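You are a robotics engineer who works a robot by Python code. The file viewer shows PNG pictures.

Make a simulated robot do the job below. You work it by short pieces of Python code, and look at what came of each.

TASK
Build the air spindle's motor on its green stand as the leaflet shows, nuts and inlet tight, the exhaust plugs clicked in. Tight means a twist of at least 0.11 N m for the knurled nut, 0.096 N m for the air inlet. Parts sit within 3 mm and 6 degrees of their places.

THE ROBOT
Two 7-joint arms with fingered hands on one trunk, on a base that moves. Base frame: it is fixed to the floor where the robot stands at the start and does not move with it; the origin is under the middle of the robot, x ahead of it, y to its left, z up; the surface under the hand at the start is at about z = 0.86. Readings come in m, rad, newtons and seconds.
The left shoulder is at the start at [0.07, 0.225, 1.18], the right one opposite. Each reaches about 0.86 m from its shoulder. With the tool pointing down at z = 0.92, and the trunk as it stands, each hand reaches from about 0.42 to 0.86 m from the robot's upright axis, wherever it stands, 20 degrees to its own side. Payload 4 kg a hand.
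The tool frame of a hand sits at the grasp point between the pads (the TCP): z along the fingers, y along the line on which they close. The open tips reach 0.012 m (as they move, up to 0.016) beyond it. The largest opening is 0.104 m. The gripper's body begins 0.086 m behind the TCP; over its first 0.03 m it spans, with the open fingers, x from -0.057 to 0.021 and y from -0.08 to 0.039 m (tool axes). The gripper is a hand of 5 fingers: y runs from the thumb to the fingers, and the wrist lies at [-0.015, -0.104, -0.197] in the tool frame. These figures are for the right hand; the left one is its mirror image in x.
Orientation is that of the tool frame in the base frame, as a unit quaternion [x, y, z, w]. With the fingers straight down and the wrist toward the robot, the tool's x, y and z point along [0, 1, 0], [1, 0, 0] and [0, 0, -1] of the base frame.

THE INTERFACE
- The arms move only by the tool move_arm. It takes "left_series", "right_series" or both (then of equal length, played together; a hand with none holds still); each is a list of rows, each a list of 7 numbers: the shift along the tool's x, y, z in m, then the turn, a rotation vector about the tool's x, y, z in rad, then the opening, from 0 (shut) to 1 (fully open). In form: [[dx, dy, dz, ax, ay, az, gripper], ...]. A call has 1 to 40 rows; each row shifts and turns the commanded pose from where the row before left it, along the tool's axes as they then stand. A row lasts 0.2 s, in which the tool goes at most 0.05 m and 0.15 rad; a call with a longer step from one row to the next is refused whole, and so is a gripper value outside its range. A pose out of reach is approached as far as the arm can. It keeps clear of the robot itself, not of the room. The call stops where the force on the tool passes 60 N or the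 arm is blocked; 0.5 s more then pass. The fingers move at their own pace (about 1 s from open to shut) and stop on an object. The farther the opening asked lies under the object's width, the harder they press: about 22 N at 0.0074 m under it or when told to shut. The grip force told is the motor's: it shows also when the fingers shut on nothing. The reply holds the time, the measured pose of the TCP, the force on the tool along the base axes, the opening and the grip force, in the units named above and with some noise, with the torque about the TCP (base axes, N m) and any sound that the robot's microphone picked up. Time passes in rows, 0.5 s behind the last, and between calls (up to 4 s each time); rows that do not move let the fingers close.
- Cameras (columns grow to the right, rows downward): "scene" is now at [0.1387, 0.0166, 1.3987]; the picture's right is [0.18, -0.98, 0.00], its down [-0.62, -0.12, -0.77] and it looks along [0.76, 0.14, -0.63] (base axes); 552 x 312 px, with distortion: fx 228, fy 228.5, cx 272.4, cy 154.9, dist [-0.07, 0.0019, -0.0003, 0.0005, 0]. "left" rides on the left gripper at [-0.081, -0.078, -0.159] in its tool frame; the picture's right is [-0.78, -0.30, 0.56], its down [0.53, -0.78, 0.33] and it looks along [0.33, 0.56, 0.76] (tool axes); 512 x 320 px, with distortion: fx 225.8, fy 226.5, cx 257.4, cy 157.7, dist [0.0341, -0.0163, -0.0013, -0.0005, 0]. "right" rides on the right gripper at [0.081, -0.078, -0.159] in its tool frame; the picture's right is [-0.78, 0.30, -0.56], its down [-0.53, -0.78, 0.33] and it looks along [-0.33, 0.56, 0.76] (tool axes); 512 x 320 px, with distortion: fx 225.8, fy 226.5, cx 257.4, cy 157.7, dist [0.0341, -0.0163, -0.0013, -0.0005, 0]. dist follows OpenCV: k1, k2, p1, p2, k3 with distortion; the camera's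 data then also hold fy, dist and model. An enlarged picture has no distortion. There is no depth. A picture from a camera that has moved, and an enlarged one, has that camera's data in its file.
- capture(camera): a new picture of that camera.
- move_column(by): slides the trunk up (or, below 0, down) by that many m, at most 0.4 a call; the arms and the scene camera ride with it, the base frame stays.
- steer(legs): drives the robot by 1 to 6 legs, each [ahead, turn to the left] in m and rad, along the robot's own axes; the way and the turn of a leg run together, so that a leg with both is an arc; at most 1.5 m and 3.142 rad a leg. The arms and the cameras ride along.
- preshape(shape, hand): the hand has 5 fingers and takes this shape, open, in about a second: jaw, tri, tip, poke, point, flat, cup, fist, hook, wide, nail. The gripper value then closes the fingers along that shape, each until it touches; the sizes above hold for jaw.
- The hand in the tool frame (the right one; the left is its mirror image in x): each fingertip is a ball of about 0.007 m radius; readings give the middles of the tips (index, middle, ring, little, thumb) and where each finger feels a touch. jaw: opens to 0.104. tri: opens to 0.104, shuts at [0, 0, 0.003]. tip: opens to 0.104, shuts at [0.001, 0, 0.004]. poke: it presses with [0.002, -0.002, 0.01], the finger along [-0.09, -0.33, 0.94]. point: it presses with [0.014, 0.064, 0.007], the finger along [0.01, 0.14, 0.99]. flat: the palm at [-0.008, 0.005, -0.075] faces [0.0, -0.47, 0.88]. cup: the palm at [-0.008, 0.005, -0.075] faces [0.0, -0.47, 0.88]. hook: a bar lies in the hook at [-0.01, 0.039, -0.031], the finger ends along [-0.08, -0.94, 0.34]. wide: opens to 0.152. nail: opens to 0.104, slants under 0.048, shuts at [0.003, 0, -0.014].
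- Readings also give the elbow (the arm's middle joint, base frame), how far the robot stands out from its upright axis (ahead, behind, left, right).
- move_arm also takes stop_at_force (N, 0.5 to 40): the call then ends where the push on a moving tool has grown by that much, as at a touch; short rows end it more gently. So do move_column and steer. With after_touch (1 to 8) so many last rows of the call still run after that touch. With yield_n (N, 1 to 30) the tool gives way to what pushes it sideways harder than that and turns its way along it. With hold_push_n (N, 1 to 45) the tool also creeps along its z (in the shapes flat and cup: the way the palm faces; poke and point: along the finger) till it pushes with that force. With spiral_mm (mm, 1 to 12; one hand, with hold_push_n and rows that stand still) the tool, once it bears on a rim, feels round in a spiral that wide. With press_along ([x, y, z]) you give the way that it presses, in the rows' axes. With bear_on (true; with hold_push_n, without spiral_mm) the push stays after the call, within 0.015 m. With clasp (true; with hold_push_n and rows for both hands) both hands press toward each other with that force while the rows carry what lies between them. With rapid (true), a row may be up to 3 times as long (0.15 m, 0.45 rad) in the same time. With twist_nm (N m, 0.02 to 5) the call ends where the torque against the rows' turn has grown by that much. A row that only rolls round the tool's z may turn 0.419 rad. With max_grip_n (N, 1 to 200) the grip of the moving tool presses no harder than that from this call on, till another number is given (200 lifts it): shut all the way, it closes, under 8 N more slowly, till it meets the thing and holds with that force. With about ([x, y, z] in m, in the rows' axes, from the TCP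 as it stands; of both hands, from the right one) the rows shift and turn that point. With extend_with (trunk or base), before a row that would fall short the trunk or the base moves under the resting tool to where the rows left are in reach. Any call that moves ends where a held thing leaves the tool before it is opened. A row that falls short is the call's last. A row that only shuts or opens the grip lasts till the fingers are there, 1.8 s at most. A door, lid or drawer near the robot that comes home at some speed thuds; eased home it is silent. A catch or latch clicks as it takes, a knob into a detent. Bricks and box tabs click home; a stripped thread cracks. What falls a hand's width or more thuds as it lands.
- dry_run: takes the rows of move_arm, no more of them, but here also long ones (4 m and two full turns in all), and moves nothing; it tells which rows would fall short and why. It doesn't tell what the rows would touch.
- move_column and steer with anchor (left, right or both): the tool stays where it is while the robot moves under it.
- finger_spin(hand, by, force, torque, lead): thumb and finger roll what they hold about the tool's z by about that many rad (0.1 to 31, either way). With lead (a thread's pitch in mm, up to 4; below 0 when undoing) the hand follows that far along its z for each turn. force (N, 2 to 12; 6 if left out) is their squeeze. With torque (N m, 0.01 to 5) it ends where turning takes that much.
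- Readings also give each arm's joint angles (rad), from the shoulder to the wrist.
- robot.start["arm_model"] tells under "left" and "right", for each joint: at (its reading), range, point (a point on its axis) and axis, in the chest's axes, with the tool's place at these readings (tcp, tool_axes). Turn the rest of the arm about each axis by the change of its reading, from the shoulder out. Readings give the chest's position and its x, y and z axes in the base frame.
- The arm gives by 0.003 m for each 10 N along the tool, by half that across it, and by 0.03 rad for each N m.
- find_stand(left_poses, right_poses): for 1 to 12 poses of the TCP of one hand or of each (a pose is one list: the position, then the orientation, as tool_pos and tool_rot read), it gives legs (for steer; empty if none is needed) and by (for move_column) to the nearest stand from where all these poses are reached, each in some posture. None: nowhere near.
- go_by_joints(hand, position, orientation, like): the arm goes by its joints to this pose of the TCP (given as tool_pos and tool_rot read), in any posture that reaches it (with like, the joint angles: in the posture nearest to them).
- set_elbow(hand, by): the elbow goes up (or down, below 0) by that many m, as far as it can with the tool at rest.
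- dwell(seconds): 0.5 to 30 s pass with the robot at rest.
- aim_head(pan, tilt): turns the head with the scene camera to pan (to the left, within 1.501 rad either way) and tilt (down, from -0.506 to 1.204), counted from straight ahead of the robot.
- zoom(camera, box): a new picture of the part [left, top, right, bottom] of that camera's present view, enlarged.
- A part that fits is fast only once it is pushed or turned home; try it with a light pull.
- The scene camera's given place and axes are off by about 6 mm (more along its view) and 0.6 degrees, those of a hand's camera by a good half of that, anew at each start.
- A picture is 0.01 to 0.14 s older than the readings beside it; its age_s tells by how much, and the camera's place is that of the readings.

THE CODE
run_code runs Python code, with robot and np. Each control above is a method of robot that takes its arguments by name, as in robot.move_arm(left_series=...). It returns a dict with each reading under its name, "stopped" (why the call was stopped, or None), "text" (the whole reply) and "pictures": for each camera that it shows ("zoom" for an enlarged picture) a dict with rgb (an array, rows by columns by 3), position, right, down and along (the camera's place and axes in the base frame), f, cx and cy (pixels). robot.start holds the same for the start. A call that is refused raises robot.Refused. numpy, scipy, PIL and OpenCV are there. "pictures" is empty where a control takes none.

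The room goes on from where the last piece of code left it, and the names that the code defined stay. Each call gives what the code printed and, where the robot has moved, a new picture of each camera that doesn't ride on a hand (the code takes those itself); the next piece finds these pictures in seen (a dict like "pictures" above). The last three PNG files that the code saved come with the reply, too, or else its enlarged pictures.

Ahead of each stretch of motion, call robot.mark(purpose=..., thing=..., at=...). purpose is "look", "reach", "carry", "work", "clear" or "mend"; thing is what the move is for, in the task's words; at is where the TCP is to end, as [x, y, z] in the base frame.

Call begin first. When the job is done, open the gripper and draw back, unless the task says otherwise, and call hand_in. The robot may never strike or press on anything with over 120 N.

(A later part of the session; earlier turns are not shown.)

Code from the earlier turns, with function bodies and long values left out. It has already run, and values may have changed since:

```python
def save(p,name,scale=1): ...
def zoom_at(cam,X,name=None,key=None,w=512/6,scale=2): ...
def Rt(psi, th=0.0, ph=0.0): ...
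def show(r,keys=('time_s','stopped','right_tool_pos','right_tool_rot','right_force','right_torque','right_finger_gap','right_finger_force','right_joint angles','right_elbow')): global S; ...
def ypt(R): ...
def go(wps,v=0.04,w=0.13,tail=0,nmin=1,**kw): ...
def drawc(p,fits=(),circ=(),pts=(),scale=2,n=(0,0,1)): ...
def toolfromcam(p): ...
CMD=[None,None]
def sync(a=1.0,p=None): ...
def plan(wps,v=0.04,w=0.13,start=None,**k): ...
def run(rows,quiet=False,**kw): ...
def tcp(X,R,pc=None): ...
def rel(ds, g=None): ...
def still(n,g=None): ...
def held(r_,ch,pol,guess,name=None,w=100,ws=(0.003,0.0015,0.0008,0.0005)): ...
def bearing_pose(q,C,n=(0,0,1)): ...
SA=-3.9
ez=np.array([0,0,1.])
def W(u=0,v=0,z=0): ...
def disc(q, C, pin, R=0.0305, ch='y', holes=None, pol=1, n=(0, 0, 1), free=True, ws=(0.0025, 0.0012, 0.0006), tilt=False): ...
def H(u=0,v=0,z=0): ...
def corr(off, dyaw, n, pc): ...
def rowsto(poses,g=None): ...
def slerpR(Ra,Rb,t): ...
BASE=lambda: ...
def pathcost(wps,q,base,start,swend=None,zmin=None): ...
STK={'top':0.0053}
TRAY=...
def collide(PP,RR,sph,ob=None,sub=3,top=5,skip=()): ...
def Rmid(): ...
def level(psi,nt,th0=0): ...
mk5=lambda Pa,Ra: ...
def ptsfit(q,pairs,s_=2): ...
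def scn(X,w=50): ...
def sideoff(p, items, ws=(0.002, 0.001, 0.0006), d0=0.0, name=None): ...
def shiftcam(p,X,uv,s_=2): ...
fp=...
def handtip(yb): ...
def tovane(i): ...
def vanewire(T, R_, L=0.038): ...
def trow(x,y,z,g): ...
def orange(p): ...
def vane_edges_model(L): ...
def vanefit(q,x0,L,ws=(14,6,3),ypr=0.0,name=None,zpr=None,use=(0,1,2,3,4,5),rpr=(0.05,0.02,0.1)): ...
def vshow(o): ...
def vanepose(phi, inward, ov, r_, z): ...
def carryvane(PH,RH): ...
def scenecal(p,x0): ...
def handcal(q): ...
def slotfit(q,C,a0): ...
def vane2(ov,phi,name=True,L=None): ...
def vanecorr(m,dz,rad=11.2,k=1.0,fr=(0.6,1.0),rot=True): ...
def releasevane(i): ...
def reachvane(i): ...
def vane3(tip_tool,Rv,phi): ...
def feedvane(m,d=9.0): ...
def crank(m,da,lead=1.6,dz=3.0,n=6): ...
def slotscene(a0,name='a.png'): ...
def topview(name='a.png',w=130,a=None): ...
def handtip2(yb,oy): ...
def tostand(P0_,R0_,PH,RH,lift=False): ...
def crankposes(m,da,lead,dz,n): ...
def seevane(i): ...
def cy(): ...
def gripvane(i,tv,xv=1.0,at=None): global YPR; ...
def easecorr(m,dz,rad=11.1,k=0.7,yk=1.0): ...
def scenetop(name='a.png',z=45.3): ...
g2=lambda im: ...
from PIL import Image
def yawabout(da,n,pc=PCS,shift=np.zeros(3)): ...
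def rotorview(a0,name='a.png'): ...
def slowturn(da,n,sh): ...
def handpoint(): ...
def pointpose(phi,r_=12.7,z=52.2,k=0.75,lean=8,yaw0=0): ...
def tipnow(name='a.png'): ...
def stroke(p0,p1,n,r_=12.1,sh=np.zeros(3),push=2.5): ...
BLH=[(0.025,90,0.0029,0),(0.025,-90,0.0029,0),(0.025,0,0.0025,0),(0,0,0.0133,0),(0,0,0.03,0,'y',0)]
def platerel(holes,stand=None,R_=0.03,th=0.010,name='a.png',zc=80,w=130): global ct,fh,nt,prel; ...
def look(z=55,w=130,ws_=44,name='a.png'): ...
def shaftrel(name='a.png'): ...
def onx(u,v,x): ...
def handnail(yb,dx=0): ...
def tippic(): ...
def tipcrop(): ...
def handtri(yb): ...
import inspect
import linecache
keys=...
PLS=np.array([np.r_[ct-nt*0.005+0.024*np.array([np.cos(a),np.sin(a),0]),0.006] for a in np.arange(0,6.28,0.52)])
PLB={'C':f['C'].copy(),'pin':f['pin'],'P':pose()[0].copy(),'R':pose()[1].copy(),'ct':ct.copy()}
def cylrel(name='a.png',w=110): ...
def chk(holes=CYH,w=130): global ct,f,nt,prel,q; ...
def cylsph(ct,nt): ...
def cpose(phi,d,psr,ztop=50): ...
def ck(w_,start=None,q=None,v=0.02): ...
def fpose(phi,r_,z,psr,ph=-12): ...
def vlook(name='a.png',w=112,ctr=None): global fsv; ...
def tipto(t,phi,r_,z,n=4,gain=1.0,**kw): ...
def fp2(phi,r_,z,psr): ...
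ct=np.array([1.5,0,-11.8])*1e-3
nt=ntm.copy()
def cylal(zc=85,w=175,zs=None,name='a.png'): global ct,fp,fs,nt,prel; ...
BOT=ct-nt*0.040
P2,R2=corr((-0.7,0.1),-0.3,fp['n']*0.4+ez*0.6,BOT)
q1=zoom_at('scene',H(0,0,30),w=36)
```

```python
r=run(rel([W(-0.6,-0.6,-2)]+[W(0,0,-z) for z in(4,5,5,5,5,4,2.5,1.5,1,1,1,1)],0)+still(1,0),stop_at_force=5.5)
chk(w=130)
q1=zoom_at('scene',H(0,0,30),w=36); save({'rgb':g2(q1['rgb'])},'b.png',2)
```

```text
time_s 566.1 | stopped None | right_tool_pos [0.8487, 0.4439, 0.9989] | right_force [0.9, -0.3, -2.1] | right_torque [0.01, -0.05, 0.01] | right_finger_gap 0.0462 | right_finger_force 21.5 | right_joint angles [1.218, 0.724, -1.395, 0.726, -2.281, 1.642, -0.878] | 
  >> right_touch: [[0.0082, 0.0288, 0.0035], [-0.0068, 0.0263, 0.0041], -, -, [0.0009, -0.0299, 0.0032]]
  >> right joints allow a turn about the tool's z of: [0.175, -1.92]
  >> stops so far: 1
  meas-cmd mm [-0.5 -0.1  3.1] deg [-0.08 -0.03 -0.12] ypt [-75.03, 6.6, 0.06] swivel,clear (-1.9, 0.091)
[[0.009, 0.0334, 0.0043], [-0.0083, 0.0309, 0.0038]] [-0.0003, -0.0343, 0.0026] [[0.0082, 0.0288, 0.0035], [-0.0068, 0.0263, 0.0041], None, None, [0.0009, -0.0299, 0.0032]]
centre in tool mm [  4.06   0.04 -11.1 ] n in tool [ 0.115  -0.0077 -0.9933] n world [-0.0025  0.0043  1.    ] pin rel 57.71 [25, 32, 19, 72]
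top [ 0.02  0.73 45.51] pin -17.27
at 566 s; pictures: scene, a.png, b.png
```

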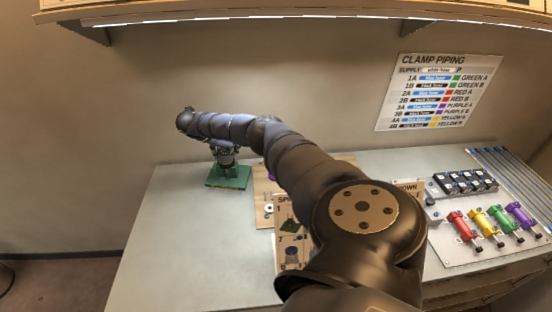

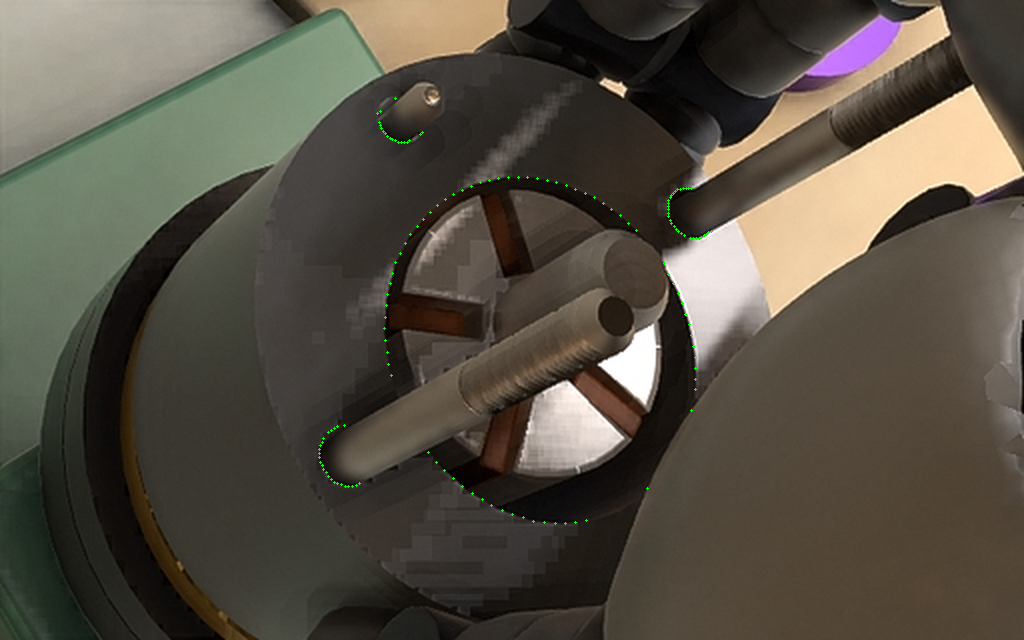

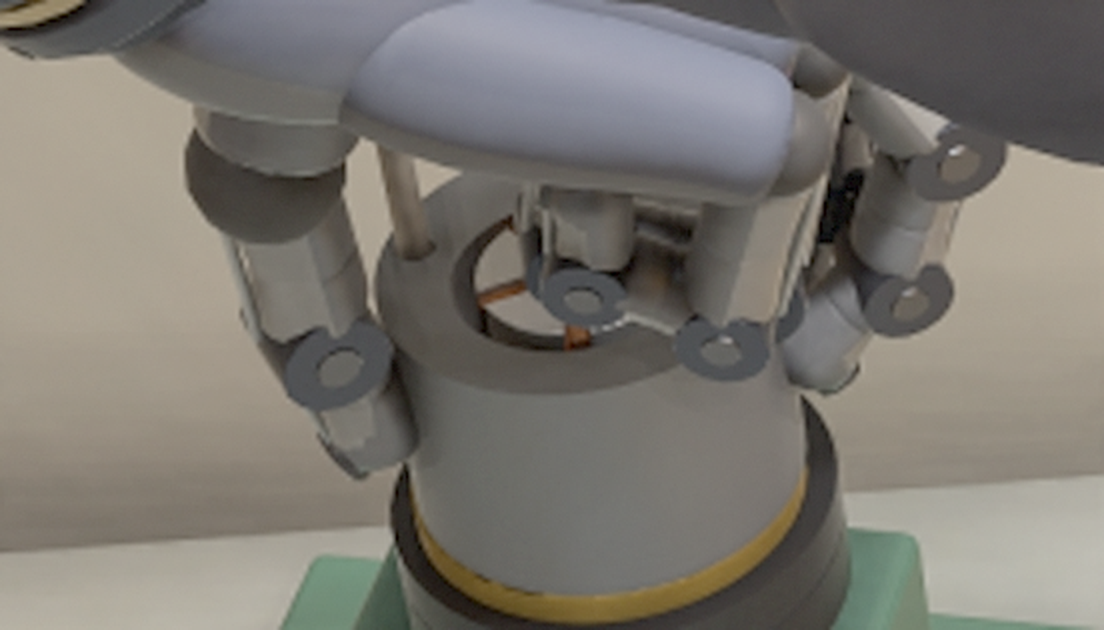

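```python
STK['top']=0.0453
robot.mark(purpose='clear',thing='cylinder',at=[float(x) for x in H(0,0,118)])
r=run(still(1,0.072)); sync(0.7)
r=run(rel([[0,0,z] for z in(0.008,0.018,0.024,0.022,0.012)],0.073))
a,off,ax=rotorview(54); Image.open('a.png').crop((0,0,760,760)).resize((1000,1000),Image.LANCZOS).save('a.png')
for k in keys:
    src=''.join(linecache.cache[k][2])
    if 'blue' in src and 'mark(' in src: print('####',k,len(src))
```

```text
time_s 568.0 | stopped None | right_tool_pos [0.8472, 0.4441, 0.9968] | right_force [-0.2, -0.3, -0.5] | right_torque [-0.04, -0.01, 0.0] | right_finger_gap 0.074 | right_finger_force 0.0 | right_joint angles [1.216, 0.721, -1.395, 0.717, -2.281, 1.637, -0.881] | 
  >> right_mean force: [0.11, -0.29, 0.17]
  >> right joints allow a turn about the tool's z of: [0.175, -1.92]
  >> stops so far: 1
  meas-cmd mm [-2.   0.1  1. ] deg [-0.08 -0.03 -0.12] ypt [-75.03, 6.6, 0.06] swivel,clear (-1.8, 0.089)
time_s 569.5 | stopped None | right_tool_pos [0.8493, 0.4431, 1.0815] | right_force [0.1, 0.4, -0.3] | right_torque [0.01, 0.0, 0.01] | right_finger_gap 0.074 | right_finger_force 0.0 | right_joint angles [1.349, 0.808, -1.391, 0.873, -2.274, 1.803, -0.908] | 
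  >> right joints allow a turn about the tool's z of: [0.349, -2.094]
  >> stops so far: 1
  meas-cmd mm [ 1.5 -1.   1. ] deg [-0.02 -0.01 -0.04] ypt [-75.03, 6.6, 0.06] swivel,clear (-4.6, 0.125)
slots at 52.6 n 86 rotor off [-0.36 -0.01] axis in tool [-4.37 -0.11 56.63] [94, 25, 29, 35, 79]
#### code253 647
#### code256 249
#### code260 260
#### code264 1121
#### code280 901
at 570 s; pictures: scene, a.png
```

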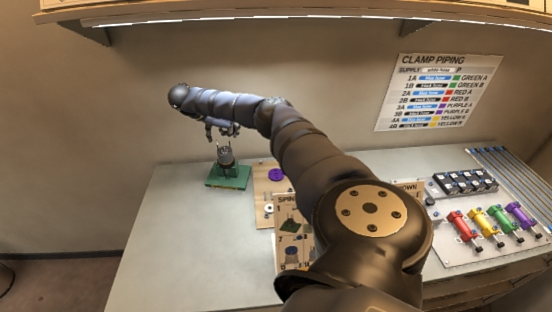

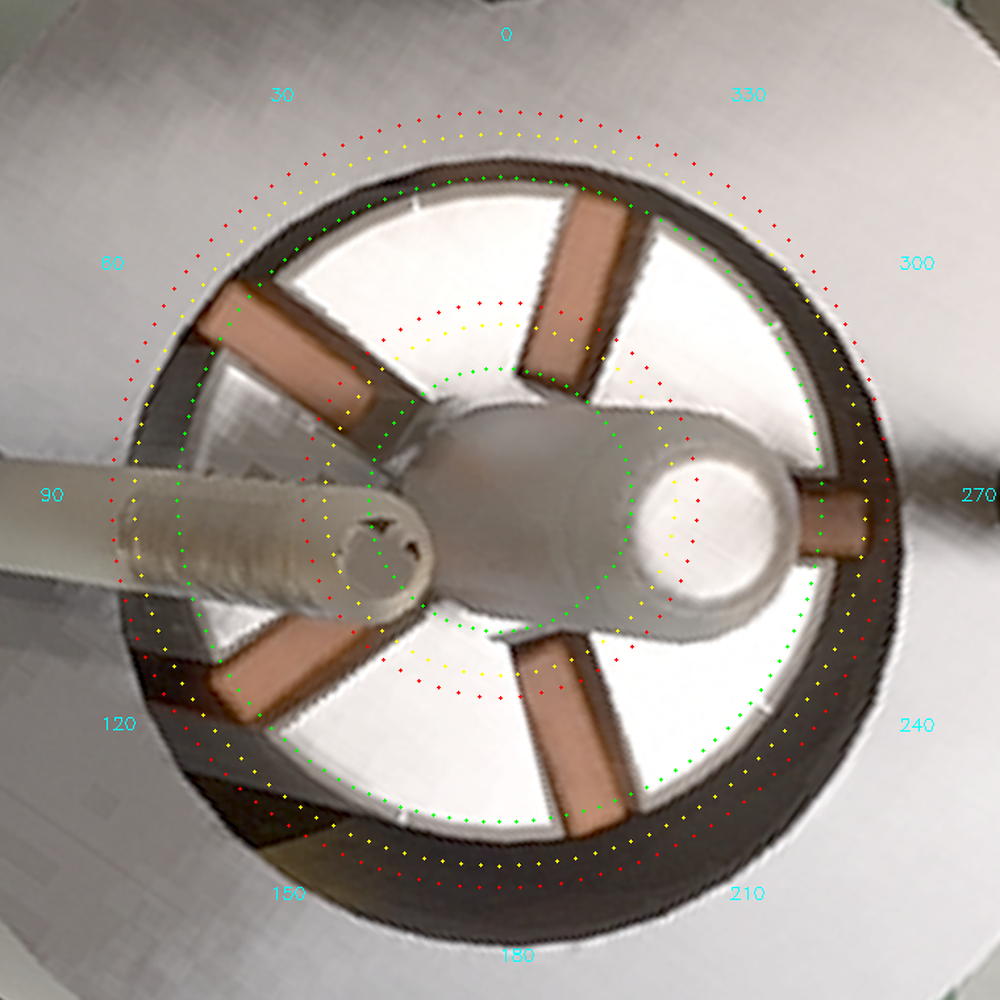

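```python
Cb=PLB['C'].copy(); Cb[2]=0.8775; Rb=Rt(PLB['pin']-50,0,-0.5); Pb=Cb+ez*0.003
robot.mark(purpose='reach',thing='blue plate',at=[float(x) for x in Pb])
w_=[(CMD[0]+[0,-0.04,0.004],CMD[1],0.073),(np.r_[0.857,0.29,1.035],slerpR(CMD[1],Rb,0.6),0.072),(Pb+[0,0.015,0.07],Rb,0.072),(Pb+[0,0,0.025],Rb,0.071)]
inf=pathcost(w_,np.array(S['right_joint angles']),BASE(),(CMD[0].copy(),CMD[1].copy()))[1]; print(inf)
rows,PP,RR=plan(w_); cl=collide(PP,RR,handtri(43),skip=('table',),top=3); print(cl)
assert inf['mg']>0.05 and cl[0][1]>6
r=go(w_,tail=1)
q=zoom_at('right',Cb,w=110); f=disc(q,Cb,PLB['pin'],holes=BLH,ws=(0.003,0.0015,0.0008)); Pq,Rq=toolfromcam(q); tb=Rq.T@(f['C']-Pq)*1e3
print(f['C'],f['pin'],f['cnt'],tb,ypt(Rq)); save({'rgb':g2(drawc(q,[f]))},'a.png')
```

```text
{'n': 11, 'mg': np.float64(0.19), 'elb': np.float64(-0.078), 'clr': np.float64(0.096), 'err': np.float64(0.0), 'wall': np.float64(0.046), 'sw': 28, 'q': array([ 0.88,  1.25, -1.53,  0.91, -2.11,  1.05, -1.22])}
[('rodR', np.float64(10.2), 3, [0.0, -44.0, 3.0]), ('blue', np.float64(21.1), 11, [9.0, 43.0, 4.0]), ('rodL', np.float64(21.3), 1, [0.0, -44.0, 3.0])]
time_s 572.4 | stopped None | right_tool_pos [0.8633, 0.1499, 0.9059] | right_force [0.4, -0.3, -0.1] | right_torque [0.02, 0.0, 0.0] | right_finger_gap 0.071 | right_finger_force 0.0 | right_joint angles [0.866, 1.243, -1.499, 0.901, -2.115, 1.058, -1.23] | 
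  >> right joints allow a turn about the tool's z of: [0.524, -1.047]
  >> stops so far: 1
  meas-cmd mm [-0.3 -1.5  0.4] deg [ 0.02  0.02 -0.16] ypt [-59.4, -0.01, -0.47] swivel,clear (27.4, 0.094)
[0.8631 0.1516 0.8773] -9.1325038886395 [48, 48, 48, 63, 80] [ 0.4718 -1.2106 28.7649] (np.float64(-59.47), np.float64(-0.01), np.float64(-0.51))
at 572 s; pictures: scene, a.png
```

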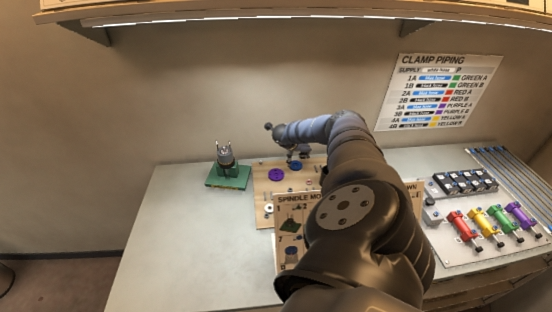

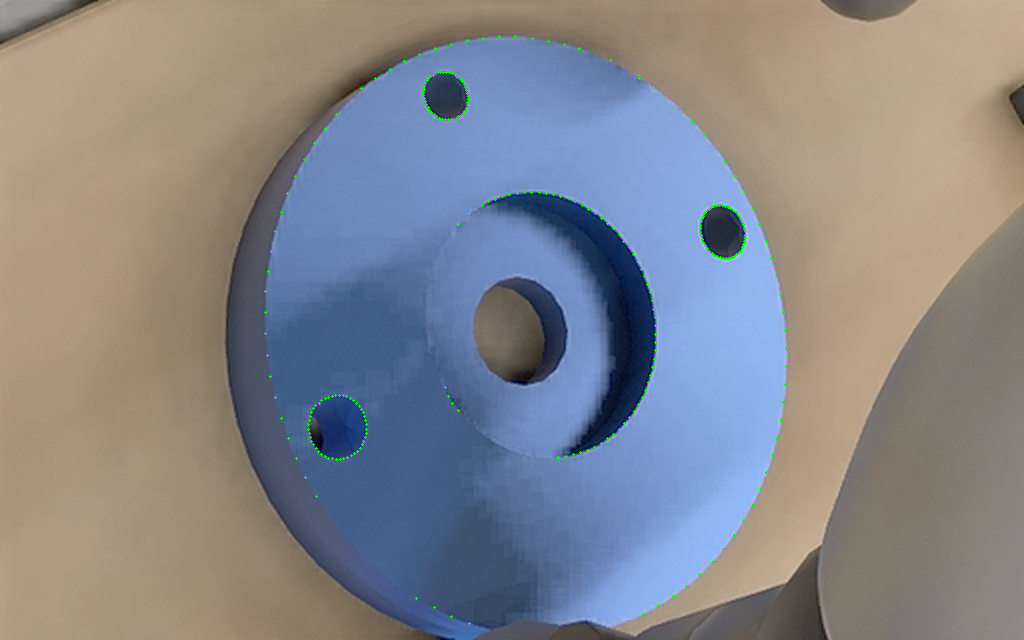

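```python
dx,dy=0.7*(tb[0]-0.0),0.7*(tb[1]+0.5); dz=tb[2]-2.2
r=run([trow(dx*0.6,dy*0.6,dz*0.42,71),trow(dx*0.4,dy*0.4,dz*0.33,70),trow(0,0,dz*0.15,70),trow(0,0,dz*0.10+0.8,70)],stop_at_force=3)
r=run(still(2,0.0),hold_push_n=3,max_grip_n=12); print(r['right_fingertips'],r.get('right_touch'))
assert r['right_finger_force']>9 and r['right_finger_gap']>0.04
robot.mark(purpose='carry',thing='blue plate',at=[float(x) for x in H(0,0,58.5)])
r=run(rel([[0,0,0.002],[0,0,0.004],[0,0,0.006],[0,0,0.004]],0.0)+still(1,0.0))
ct=np.array([0,0,0.0025]); nt=np.array([0,0,-1.]); prel=50.3; chk(BLH,110)
```

```text
time_s 574.3 | stopped stopped in row 4 (right hand): the force on the tool changed by as much as was asked; the commanded pose now lies on the row's line, as far along as the tool got | right_tool_pos [0.8636, 0.1526, 0.8814] | right_force [-0.3, 0.0, 1.3] | right_torque [-0.06, 0.03, -0.01] | right_finger_gap 0.0714 | right_finger_force 0.0 | right_joint angles [0.829, 1.173, -1.503, 0.799, -2.101, 1.007, -1.237] | 
  >> right_touch: [-, [-0.0129, 0.0421, 0.0122], -, -, -]
  >> right joints allow a turn about the tool's z of: [0.349, -1.047]
  >> stops so far: 1
  >> stopped in row 4 (right hand): the force on the tool changed by as much as was asked; the commanded pose now lies on the row's line, as far along as the tool got
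  meas-cmd mm [-0.   1.3  3.1] deg [-0.1  -0.02 -0.1 ] ypt [-59.4, -0.04, -0.58] swivel,clear (29.0, 0.077)
time_s 575.6 | stopped None | right_tool_pos [0.8633, 0.1509, 0.8823] | right_force [0.0, 1.2, 3.3] | right_torque [0.17, 0.1, 0.01] | right_finger_gap 0.0554 | right_finger_force 12.1 | right_joint angles [0.827, 1.175, -1.503, 0.805, -2.103, 1.009, -1.234] | 
  >> right_mean force: [0.44, 0.06, 3.14]
  >> right_touch: [[0.0067, 0.0271, 0.004], [-0.0085, 0.0273, 0.004], -, -, [0.0016, -0.0392, 0.0086]]
  >> right joints allow a turn about the tool's z of: [0.349, -1.047]
  >> stops so far: 1
  meas-cmd mm [-0.3 -0.4  0.9] deg [-0.1  -0.02 -0.1 ] ypt [-59.4, -0.04, -0.58] swivel,clear (29.0, 0.077)
[[0.0089, 0.0325, 0.0039], [-0.0097, 0.0322, 0.0039], [-0.0248, -0.0067, -0.0562], [-0.0357, -0.0085, -0.0618], [-0.0008, -0.0385, 0.0034]] [[0.0067, 0.0271, 0.004], [-0.0085, 0.0273, 0.004], None, None, [0.0016, -0.0392, 0.0086]]
time_s 577.0 | stopped None | right_tool_pos [0.8629, 0.1531, 0.8948] | right_force [0.2, 0.0, -1.0] | right_torque [0.01, 0.03, -0.03] | right_finger_gap 0.0514 | right_finger_force 12.2 | right_joint angles [0.85, 1.216, -1.497, 0.866, -2.114, 1.04, -1.229] | 
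  >> right_touch: [[0.008, 0.0253, 0.0037], [-0.0083, 0.0271, 0.0036], -, -, [-0.0001, -0.0303, 0.004]]
  >> right joints allow a turn about the tool's z of: [0.524, -1.047]
  >> stops so far: 1
  meas-cmd mm [-0.7  1.8 -3.5] deg [ 0.01  0.02 -0.1 ] ypt [-59.4, -0.01, -0.47] swivel,clear (27.8, 0.088)
[[0.0087, 0.0312, 0.004], [-0.0089, 0.031, 0.0033]] [0.0008, -0.0364, 0.003] [[0.008, 0.0253, 0.0037], [-0.0083, 0.0271, 0.0036], None, None, [-0.0001, -0.0303, 0.004]]
centre in tool mm [-0.58 -1.16  3.42] n in tool [-0.002  0.001 -1.   ] n world [-0.0061  0.0059  1.    ] pin rel 50.56 [47, 48, 45, 87, 36]
top [  99.32 -274.48  -71.24] pin -9.03
at 577 s; pictures: scene, a.png
```

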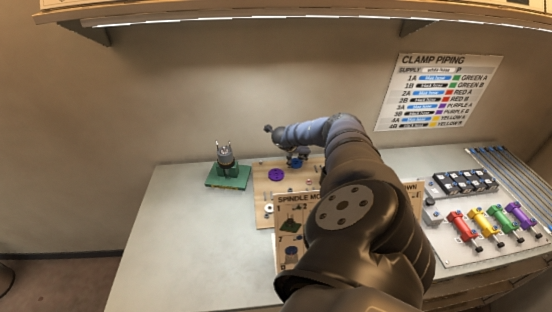

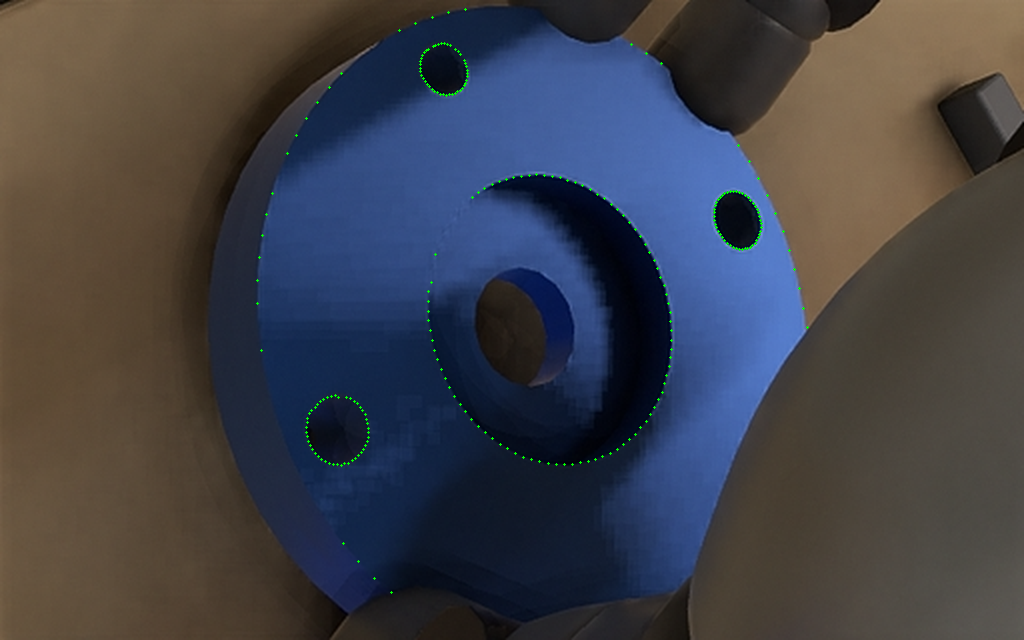

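```python
RB=level(SA-0.2-prel,nt); PB=tcp(H(-0.3,0.6,111.5),RB,ct); TRAY.pop('blue',None)
w_=[(CMD[0]+[0,0.015,0.05],CMD[1],0),(np.array([0.855,0.31,1.055]),slerpR(CMD[1],RB,0.5),0),(PB+[0,-0.035,0.010],RB,0),(PB,RB,0)]
inf=pathcost(w_,np.array(S['right_joint angles']),BASE(),(CMD[0].copy(),CMD[1].copy()))[1]; print(inf)
rows,PP,RR=plan(w_,0.028,0.1); cl=collide(PP,RR,np.vstack([PLS,handtri(33)]),top=3,skip=('table',)); print(cl)
assert inf['mg']>0.05 and cl[0][1]>3
r=go(w_,v=0.028,w=0.1,tail=1)
o,dy_,n_,q,fs=platerel(BLH)
print(ct*1e3)
```

```text
{'n': 11, 'mg': np.float64(0.2), 'elb': np.float64(-0.077), 'clr': np.float64(0.099), 'err': np.float64(0.0), 'wall': np.float64(0.045), 'sw': -6, 'q': array([ 1.36,  0.77, -1.38,  0.76, -2.29,  1.79, -1.13])}
[('rodR', np.float64(6.6), 15, [-14.0, 21.0, 7.0]), ('rodL', np.float64(7.1), 15, [9.0, -21.0, 7.0]), ('purple', np.float64(29.9), 1, [0.0, -36.0, -2.0])]
time_s 580.6 | stopped None | right_tool_pos [0.8515, 0.4435, 1.0793] | right_force [0.2, -0.6, -1.1] | right_torque [-0.01, 0.01, -0.07] | right_finger_gap 0.0514 | right_finger_force 12.0 | right_joint angles [1.353, 0.759, -1.365, 0.757, -2.299, 1.791, -1.138] | 
  >> right_touch: [[0.0075, 0.0262, 0.0044], [-0.0082, 0.0276, 0.0043], -, -, [-0.0001, -0.0308, 0.0036]]
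  >> right joints allow a turn about the tool's z of: [0.175, -1.92]
  >> stops so far: 1
  meas-cmd mm [ 0.1 -0.4  0.4] deg [-0.28  0.08  0.22] ypt [-68.1, -0.29, -0.29] swivel,clear (-6.2, 0.124)
hand cam: bottom centre [ -0.23  -0.42 101.52] yaw -0.19 n [0.0065 0.0025 1.    ] | stand [-0.27  0.34  0.11] -17.4 [50, 25, 1, 46] [37, 48, 48, 66, 41]
scene side offsets (plate, rods) ([(np.float64(0.02), [12], 0.42), (np.float64(-0.01), [66, 61], 0.23)], array([-0.42,  0.91,  0.  ])) e 0.20
[-0.5227 -1.1064  3.5886]
at 581 s; pictures: scene, a.png
```

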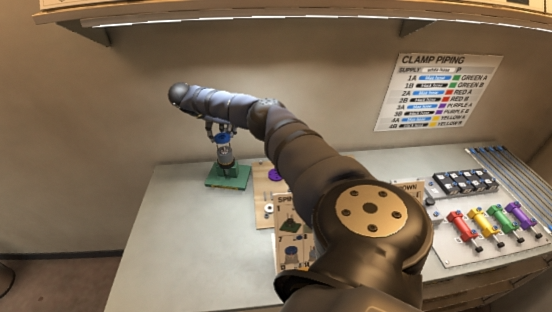

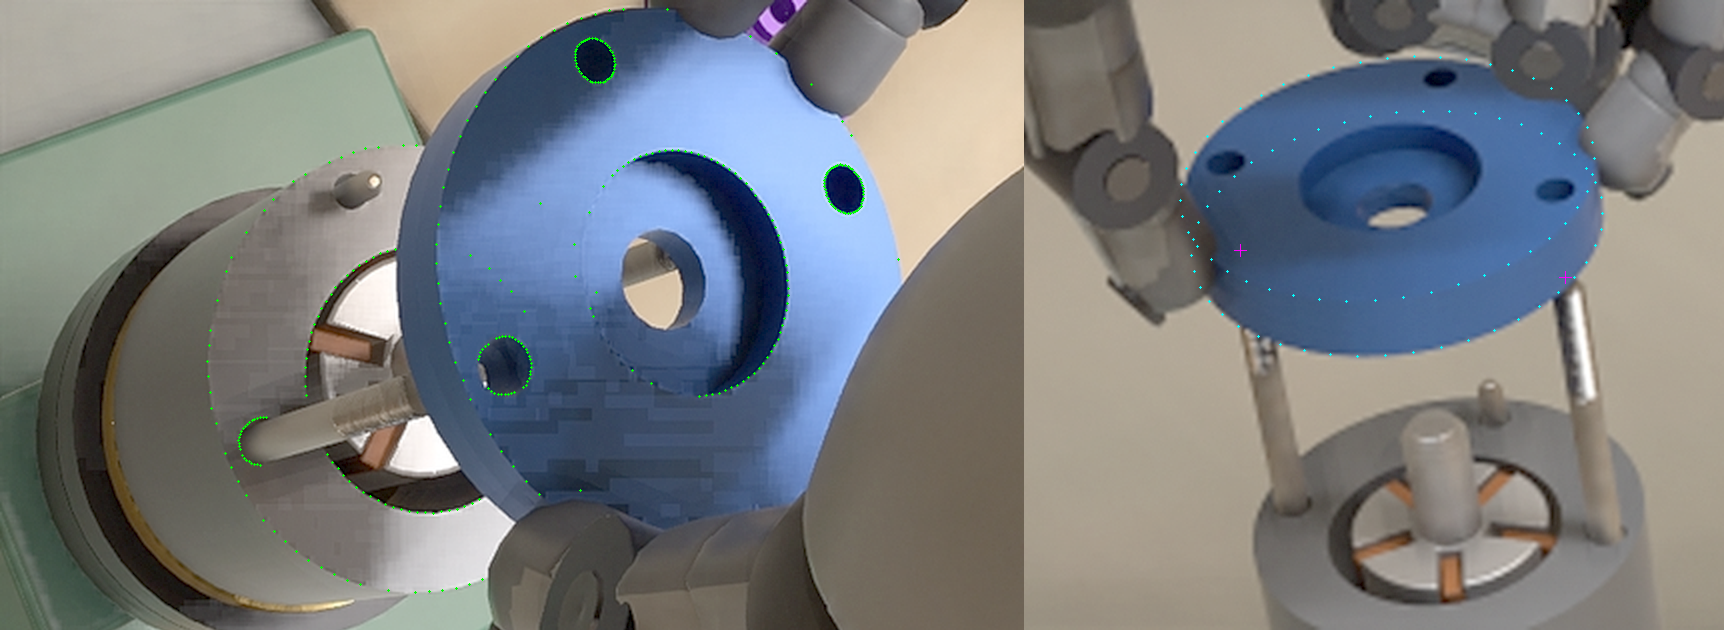

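```python
P1,R1=corr((-0.2,-0.3),-0.1,n_*0.5+ez*0.5,ct+np.array([0,0,0.010]))
r=run(rowsto([(P1-ez*z*1e-3,R1) for z in(2,4.5,6.5,8.5,11,15,19,23,25.5,27.5,29.5,32)],0)+still(1,0),stop_at_force=3)
o,dy_,n_,q,fs=platerel(BLH,zc=62); print(ct*1e3)
```

```text
time_s 583.4 | stopped None | right_tool_pos [0.8531, 0.4444, 1.0478] | right_force [0.3, -0.1, -1.0] | right_torque [0.0, 0.0, -0.01] | right_finger_gap 0.0514 | right_finger_force 11.7 | right_joint angles [1.304, 0.73, -1.372, 0.7, -2.295, 1.724, -1.127] | 
  >> right_touch: [[0.0077, 0.026, 0.0042], [-0.0084, 0.0272, 0.0042], -, -, [-0.0006, -0.0311, 0.003]]
  >> right joints allow a turn about the tool's z of: [0.175, -1.92]
  >> stops so far: 1
  meas-cmd mm [1.4 0.4 0.7] deg [-0.2   0.25  0.04] ypt [-68.1, -0.29, -0.29] swivel,clear (-4.8, 0.111)
hand cam: bottom centre [ 0.25  0.14 69.4 ] yaw -0.22 n [0.006  0.0027 1.    ] | stand [-0.16  0.46  0.03] -17.38 [15, 24, 6, 38] [23, 29, 45, 73, 48]
scene side offsets (plate, rods) ([(np.float64(0.15), [13], 0.42), (np.float64(0.03), [14, 40], 0.25)], array([-0.42,  0.91,  0.  ])) e 0.27
[-0.5797 -1.1806  3.4965]
at 583 s; pictures: scene, a.png
```

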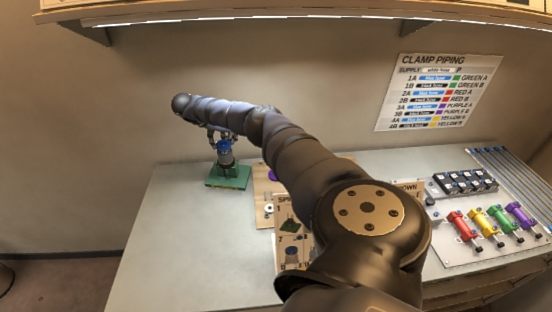

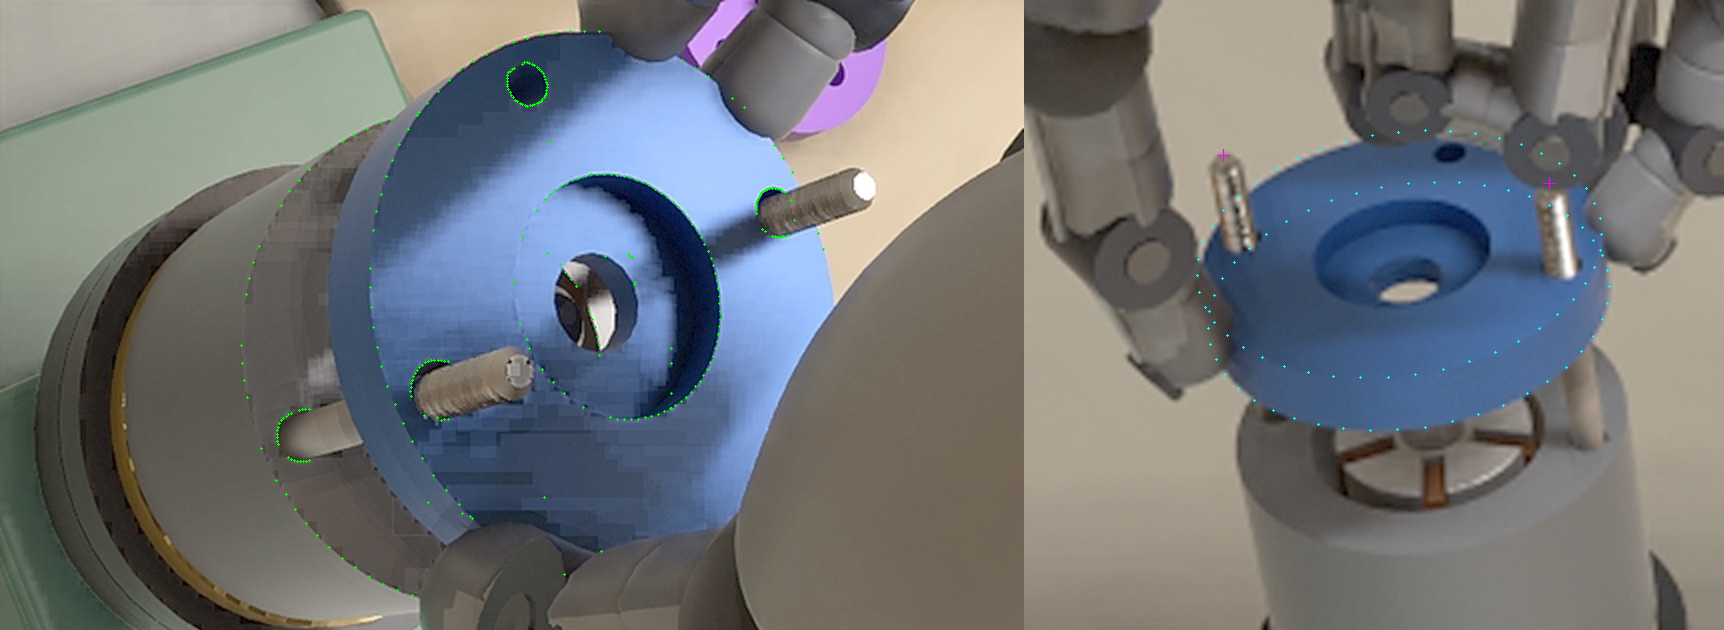

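```python
r=run(rel([W(-0.4,-0.1,-2.5)]+[W(0,0,-z) for z in(2.5,2.5,3,3,3,2.5,2,2,1.5,1.2,1)],0)+still(1,0),stop_at_force=3.5)
chk(BLH,130); q,ps=look(name='b.png')
```

```text
time_s 586.3 | stopped stopped in row 12 (right hand): the force on the tool changed by as much as was asked; the commanded pose now lies on the row's line, as far along as the tool got | right_tool_pos [0.8504, 0.4447, 1.0235] | right_force [0.8, 0.1, 0.2] | right_torque [-0.05, -0.01, 0.01] | right_finger_gap 0.051 | right_finger_force 11.7 | right_joint angles [1.271, 0.7, -1.377, 0.648, -2.293, 1.676, -1.122] | 
  >> right_touch: [[0.007, 0.0269, 0.0045], [-0.0075, 0.0271, 0.0034], -, -, [-0.0006, -0.0306, 0.0021]]
  >> right joints allow a turn about the tool's z of: [0.175, -1.92]
  >> stops so far: 1
  >> stopped in row 12 (right hand): the force on the tool changed by as much as was asked; the commanded pose now lies on the row's line, as far along as the tool got
  meas-cmd mm [-0.9  0.7  3.1] deg [-0.31  0.23  0.04] ypt [-68.1, -0.31, -0.41] swivel,clear (-3.9, 0.102)
[[0.0087, 0.0312, 0.004], [-0.0089, 0.031, 0.0033]] [-0.0002, -0.0373, 0.0027] [[0.007, 0.0269, 0.0045], [-0.0075, 0.0271, 0.0034], None, None, [-0.0006, -0.0306, 0.0021]]
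centre in tool mm [-0.92 -0.95  3.73] n in tool [-0.0062  0.0051 -1.    ] n world [ 0.0003 -0.0015  1.    ] pin rel 50.46 [28, 31, 44, 71, 41]
top [-1.85  1.54 55.13] pin -17.49
at 586 s; pictures: scene, a.png, b.png
```

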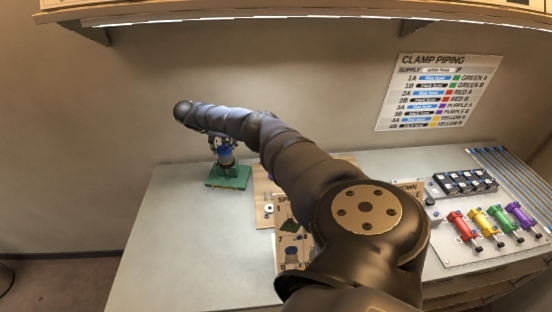

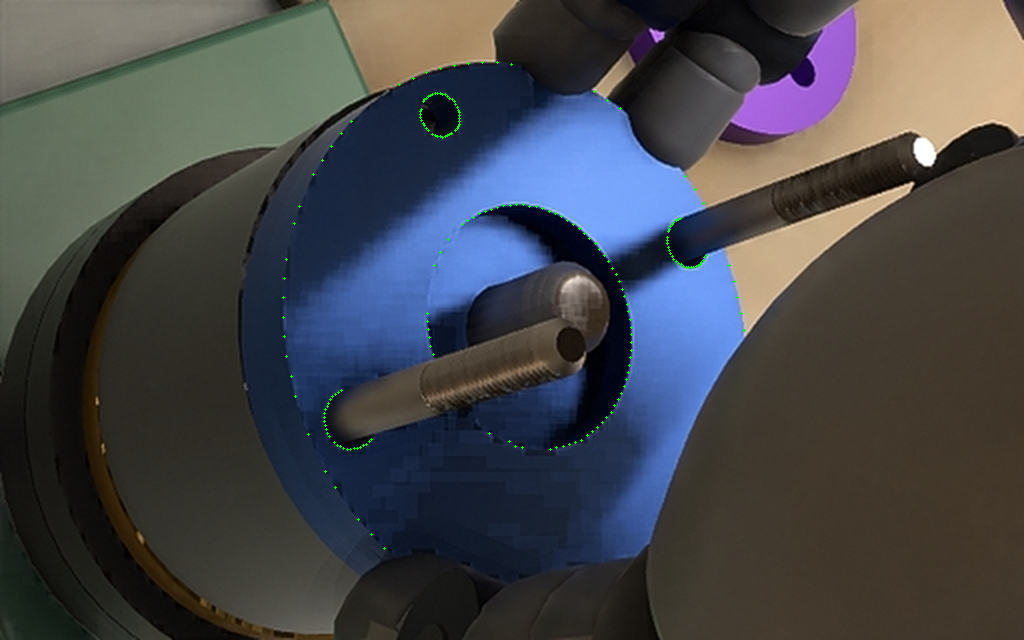

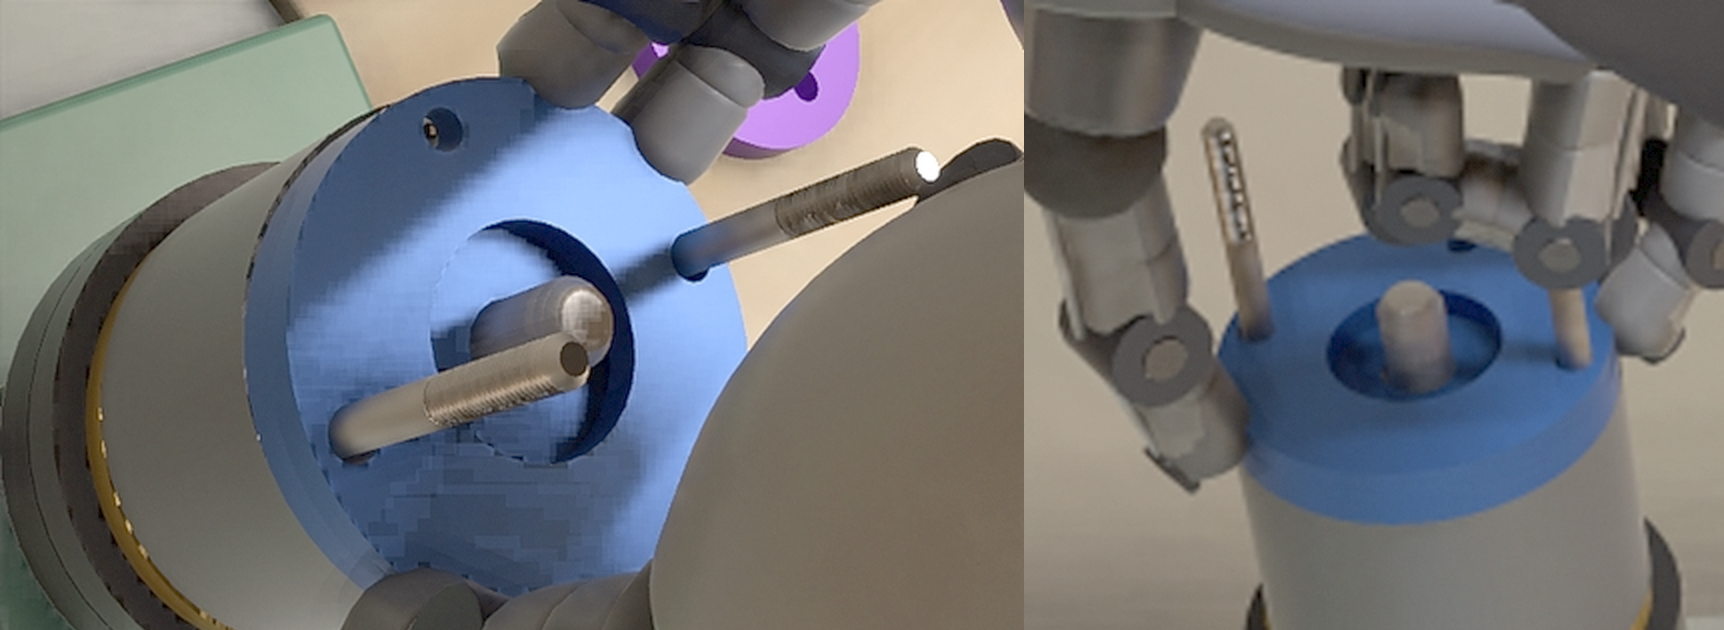

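```python
STK['top']=0.0553
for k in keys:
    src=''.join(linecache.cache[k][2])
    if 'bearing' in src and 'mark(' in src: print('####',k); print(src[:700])
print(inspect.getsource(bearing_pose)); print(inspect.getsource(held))
```

```text
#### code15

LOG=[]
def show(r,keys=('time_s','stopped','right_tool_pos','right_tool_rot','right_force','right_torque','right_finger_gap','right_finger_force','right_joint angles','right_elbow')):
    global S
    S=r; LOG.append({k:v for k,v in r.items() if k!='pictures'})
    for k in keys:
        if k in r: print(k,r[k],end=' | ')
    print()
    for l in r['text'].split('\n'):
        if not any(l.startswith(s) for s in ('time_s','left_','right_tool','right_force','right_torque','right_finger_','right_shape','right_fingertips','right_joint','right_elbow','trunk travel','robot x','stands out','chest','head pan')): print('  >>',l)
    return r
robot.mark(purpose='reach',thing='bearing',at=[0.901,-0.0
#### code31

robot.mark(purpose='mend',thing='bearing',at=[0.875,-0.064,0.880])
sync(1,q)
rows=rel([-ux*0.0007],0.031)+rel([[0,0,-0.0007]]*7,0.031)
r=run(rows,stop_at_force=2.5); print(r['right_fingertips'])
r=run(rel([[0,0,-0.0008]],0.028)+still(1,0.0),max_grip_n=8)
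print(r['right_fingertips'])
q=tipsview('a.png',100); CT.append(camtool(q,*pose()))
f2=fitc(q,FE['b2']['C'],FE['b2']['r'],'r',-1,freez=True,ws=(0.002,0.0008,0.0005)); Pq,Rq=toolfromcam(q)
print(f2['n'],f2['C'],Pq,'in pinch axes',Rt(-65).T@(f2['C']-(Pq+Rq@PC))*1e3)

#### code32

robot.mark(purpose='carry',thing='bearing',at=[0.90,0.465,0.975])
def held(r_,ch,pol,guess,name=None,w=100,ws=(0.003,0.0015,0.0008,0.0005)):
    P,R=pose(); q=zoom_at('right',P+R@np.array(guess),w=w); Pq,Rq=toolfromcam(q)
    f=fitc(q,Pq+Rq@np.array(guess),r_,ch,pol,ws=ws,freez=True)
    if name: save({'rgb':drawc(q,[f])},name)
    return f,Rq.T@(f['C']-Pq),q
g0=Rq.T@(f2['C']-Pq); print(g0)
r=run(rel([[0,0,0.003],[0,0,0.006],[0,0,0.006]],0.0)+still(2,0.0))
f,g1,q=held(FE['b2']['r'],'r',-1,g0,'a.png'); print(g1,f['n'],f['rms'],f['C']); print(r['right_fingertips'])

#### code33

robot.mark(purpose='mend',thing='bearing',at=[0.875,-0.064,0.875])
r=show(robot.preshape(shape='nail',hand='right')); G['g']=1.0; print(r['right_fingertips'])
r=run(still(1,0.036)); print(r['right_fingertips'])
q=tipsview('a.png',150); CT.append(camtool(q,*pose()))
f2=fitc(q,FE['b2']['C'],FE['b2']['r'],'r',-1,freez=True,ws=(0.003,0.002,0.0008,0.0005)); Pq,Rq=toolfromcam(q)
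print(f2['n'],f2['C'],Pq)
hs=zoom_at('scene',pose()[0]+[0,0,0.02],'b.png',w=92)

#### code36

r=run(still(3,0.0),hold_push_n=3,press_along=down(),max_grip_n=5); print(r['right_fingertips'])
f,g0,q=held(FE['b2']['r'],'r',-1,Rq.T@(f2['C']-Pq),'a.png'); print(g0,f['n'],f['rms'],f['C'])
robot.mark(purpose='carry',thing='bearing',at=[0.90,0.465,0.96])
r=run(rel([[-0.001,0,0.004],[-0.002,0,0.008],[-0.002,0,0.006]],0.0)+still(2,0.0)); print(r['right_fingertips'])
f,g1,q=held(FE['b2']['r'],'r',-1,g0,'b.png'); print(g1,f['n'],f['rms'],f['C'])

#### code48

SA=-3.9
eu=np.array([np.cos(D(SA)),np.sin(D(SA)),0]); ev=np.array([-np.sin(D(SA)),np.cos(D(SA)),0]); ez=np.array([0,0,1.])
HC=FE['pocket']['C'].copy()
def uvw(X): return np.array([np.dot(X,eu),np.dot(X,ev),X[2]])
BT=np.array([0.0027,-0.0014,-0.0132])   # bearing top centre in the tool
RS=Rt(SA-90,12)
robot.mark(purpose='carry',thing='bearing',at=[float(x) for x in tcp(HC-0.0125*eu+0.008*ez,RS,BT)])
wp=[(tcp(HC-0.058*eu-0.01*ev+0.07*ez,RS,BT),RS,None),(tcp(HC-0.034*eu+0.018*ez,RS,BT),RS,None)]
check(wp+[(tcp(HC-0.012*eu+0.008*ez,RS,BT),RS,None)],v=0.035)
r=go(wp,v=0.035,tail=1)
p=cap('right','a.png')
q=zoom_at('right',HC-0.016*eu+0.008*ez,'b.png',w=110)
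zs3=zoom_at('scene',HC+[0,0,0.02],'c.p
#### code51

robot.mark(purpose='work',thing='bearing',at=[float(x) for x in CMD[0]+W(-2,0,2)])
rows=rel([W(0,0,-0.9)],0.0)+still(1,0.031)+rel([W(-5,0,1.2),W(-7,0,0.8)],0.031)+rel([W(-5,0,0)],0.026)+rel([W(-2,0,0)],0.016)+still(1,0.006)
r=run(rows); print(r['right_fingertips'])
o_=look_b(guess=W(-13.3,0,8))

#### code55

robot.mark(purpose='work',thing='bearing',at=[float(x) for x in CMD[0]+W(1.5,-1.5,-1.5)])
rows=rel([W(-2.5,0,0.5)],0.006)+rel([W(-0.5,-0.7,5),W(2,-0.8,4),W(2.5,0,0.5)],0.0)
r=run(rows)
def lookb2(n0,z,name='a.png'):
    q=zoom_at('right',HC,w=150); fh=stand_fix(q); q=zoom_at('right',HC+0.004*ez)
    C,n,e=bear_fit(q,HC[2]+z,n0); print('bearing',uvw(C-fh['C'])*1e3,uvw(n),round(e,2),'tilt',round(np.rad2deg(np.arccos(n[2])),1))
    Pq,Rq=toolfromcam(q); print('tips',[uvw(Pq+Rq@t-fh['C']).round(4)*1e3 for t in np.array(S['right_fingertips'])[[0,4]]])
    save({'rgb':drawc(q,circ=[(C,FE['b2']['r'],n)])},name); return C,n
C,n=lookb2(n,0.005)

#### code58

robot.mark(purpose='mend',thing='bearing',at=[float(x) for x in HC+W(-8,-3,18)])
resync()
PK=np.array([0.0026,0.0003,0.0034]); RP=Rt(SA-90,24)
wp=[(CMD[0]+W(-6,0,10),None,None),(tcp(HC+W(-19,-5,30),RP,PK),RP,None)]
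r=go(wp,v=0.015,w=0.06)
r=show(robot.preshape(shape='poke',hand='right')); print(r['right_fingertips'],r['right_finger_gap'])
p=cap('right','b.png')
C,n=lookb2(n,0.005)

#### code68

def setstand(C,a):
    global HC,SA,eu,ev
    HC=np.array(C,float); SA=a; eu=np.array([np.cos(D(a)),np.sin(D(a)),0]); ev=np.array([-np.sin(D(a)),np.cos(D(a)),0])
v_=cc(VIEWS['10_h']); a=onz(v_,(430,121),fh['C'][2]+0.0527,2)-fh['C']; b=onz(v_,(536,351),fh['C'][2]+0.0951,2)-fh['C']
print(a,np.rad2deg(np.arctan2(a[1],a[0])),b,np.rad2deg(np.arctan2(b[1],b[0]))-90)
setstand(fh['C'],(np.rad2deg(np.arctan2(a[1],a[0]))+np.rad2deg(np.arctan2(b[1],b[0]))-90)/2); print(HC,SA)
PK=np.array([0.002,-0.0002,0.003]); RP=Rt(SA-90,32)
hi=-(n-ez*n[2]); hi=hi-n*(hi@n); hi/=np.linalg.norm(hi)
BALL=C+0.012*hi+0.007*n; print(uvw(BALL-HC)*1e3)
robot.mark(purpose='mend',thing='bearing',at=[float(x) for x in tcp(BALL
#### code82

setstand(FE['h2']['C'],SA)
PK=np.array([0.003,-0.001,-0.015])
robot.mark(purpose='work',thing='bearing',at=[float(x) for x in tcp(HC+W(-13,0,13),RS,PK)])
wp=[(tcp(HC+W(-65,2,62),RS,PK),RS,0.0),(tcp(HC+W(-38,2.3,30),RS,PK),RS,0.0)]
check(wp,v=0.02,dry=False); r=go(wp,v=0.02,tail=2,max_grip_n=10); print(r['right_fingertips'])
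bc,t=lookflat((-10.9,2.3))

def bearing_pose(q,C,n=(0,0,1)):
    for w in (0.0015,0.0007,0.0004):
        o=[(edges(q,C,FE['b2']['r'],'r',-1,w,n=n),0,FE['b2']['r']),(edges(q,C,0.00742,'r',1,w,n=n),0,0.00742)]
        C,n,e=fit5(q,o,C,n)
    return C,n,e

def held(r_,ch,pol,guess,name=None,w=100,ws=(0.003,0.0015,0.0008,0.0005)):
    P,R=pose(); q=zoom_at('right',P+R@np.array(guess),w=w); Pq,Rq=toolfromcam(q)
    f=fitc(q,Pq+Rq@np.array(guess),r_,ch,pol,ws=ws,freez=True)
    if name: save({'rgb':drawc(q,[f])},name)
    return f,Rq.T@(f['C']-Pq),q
at 586 s; pictures: none, as the robot has not moved
```

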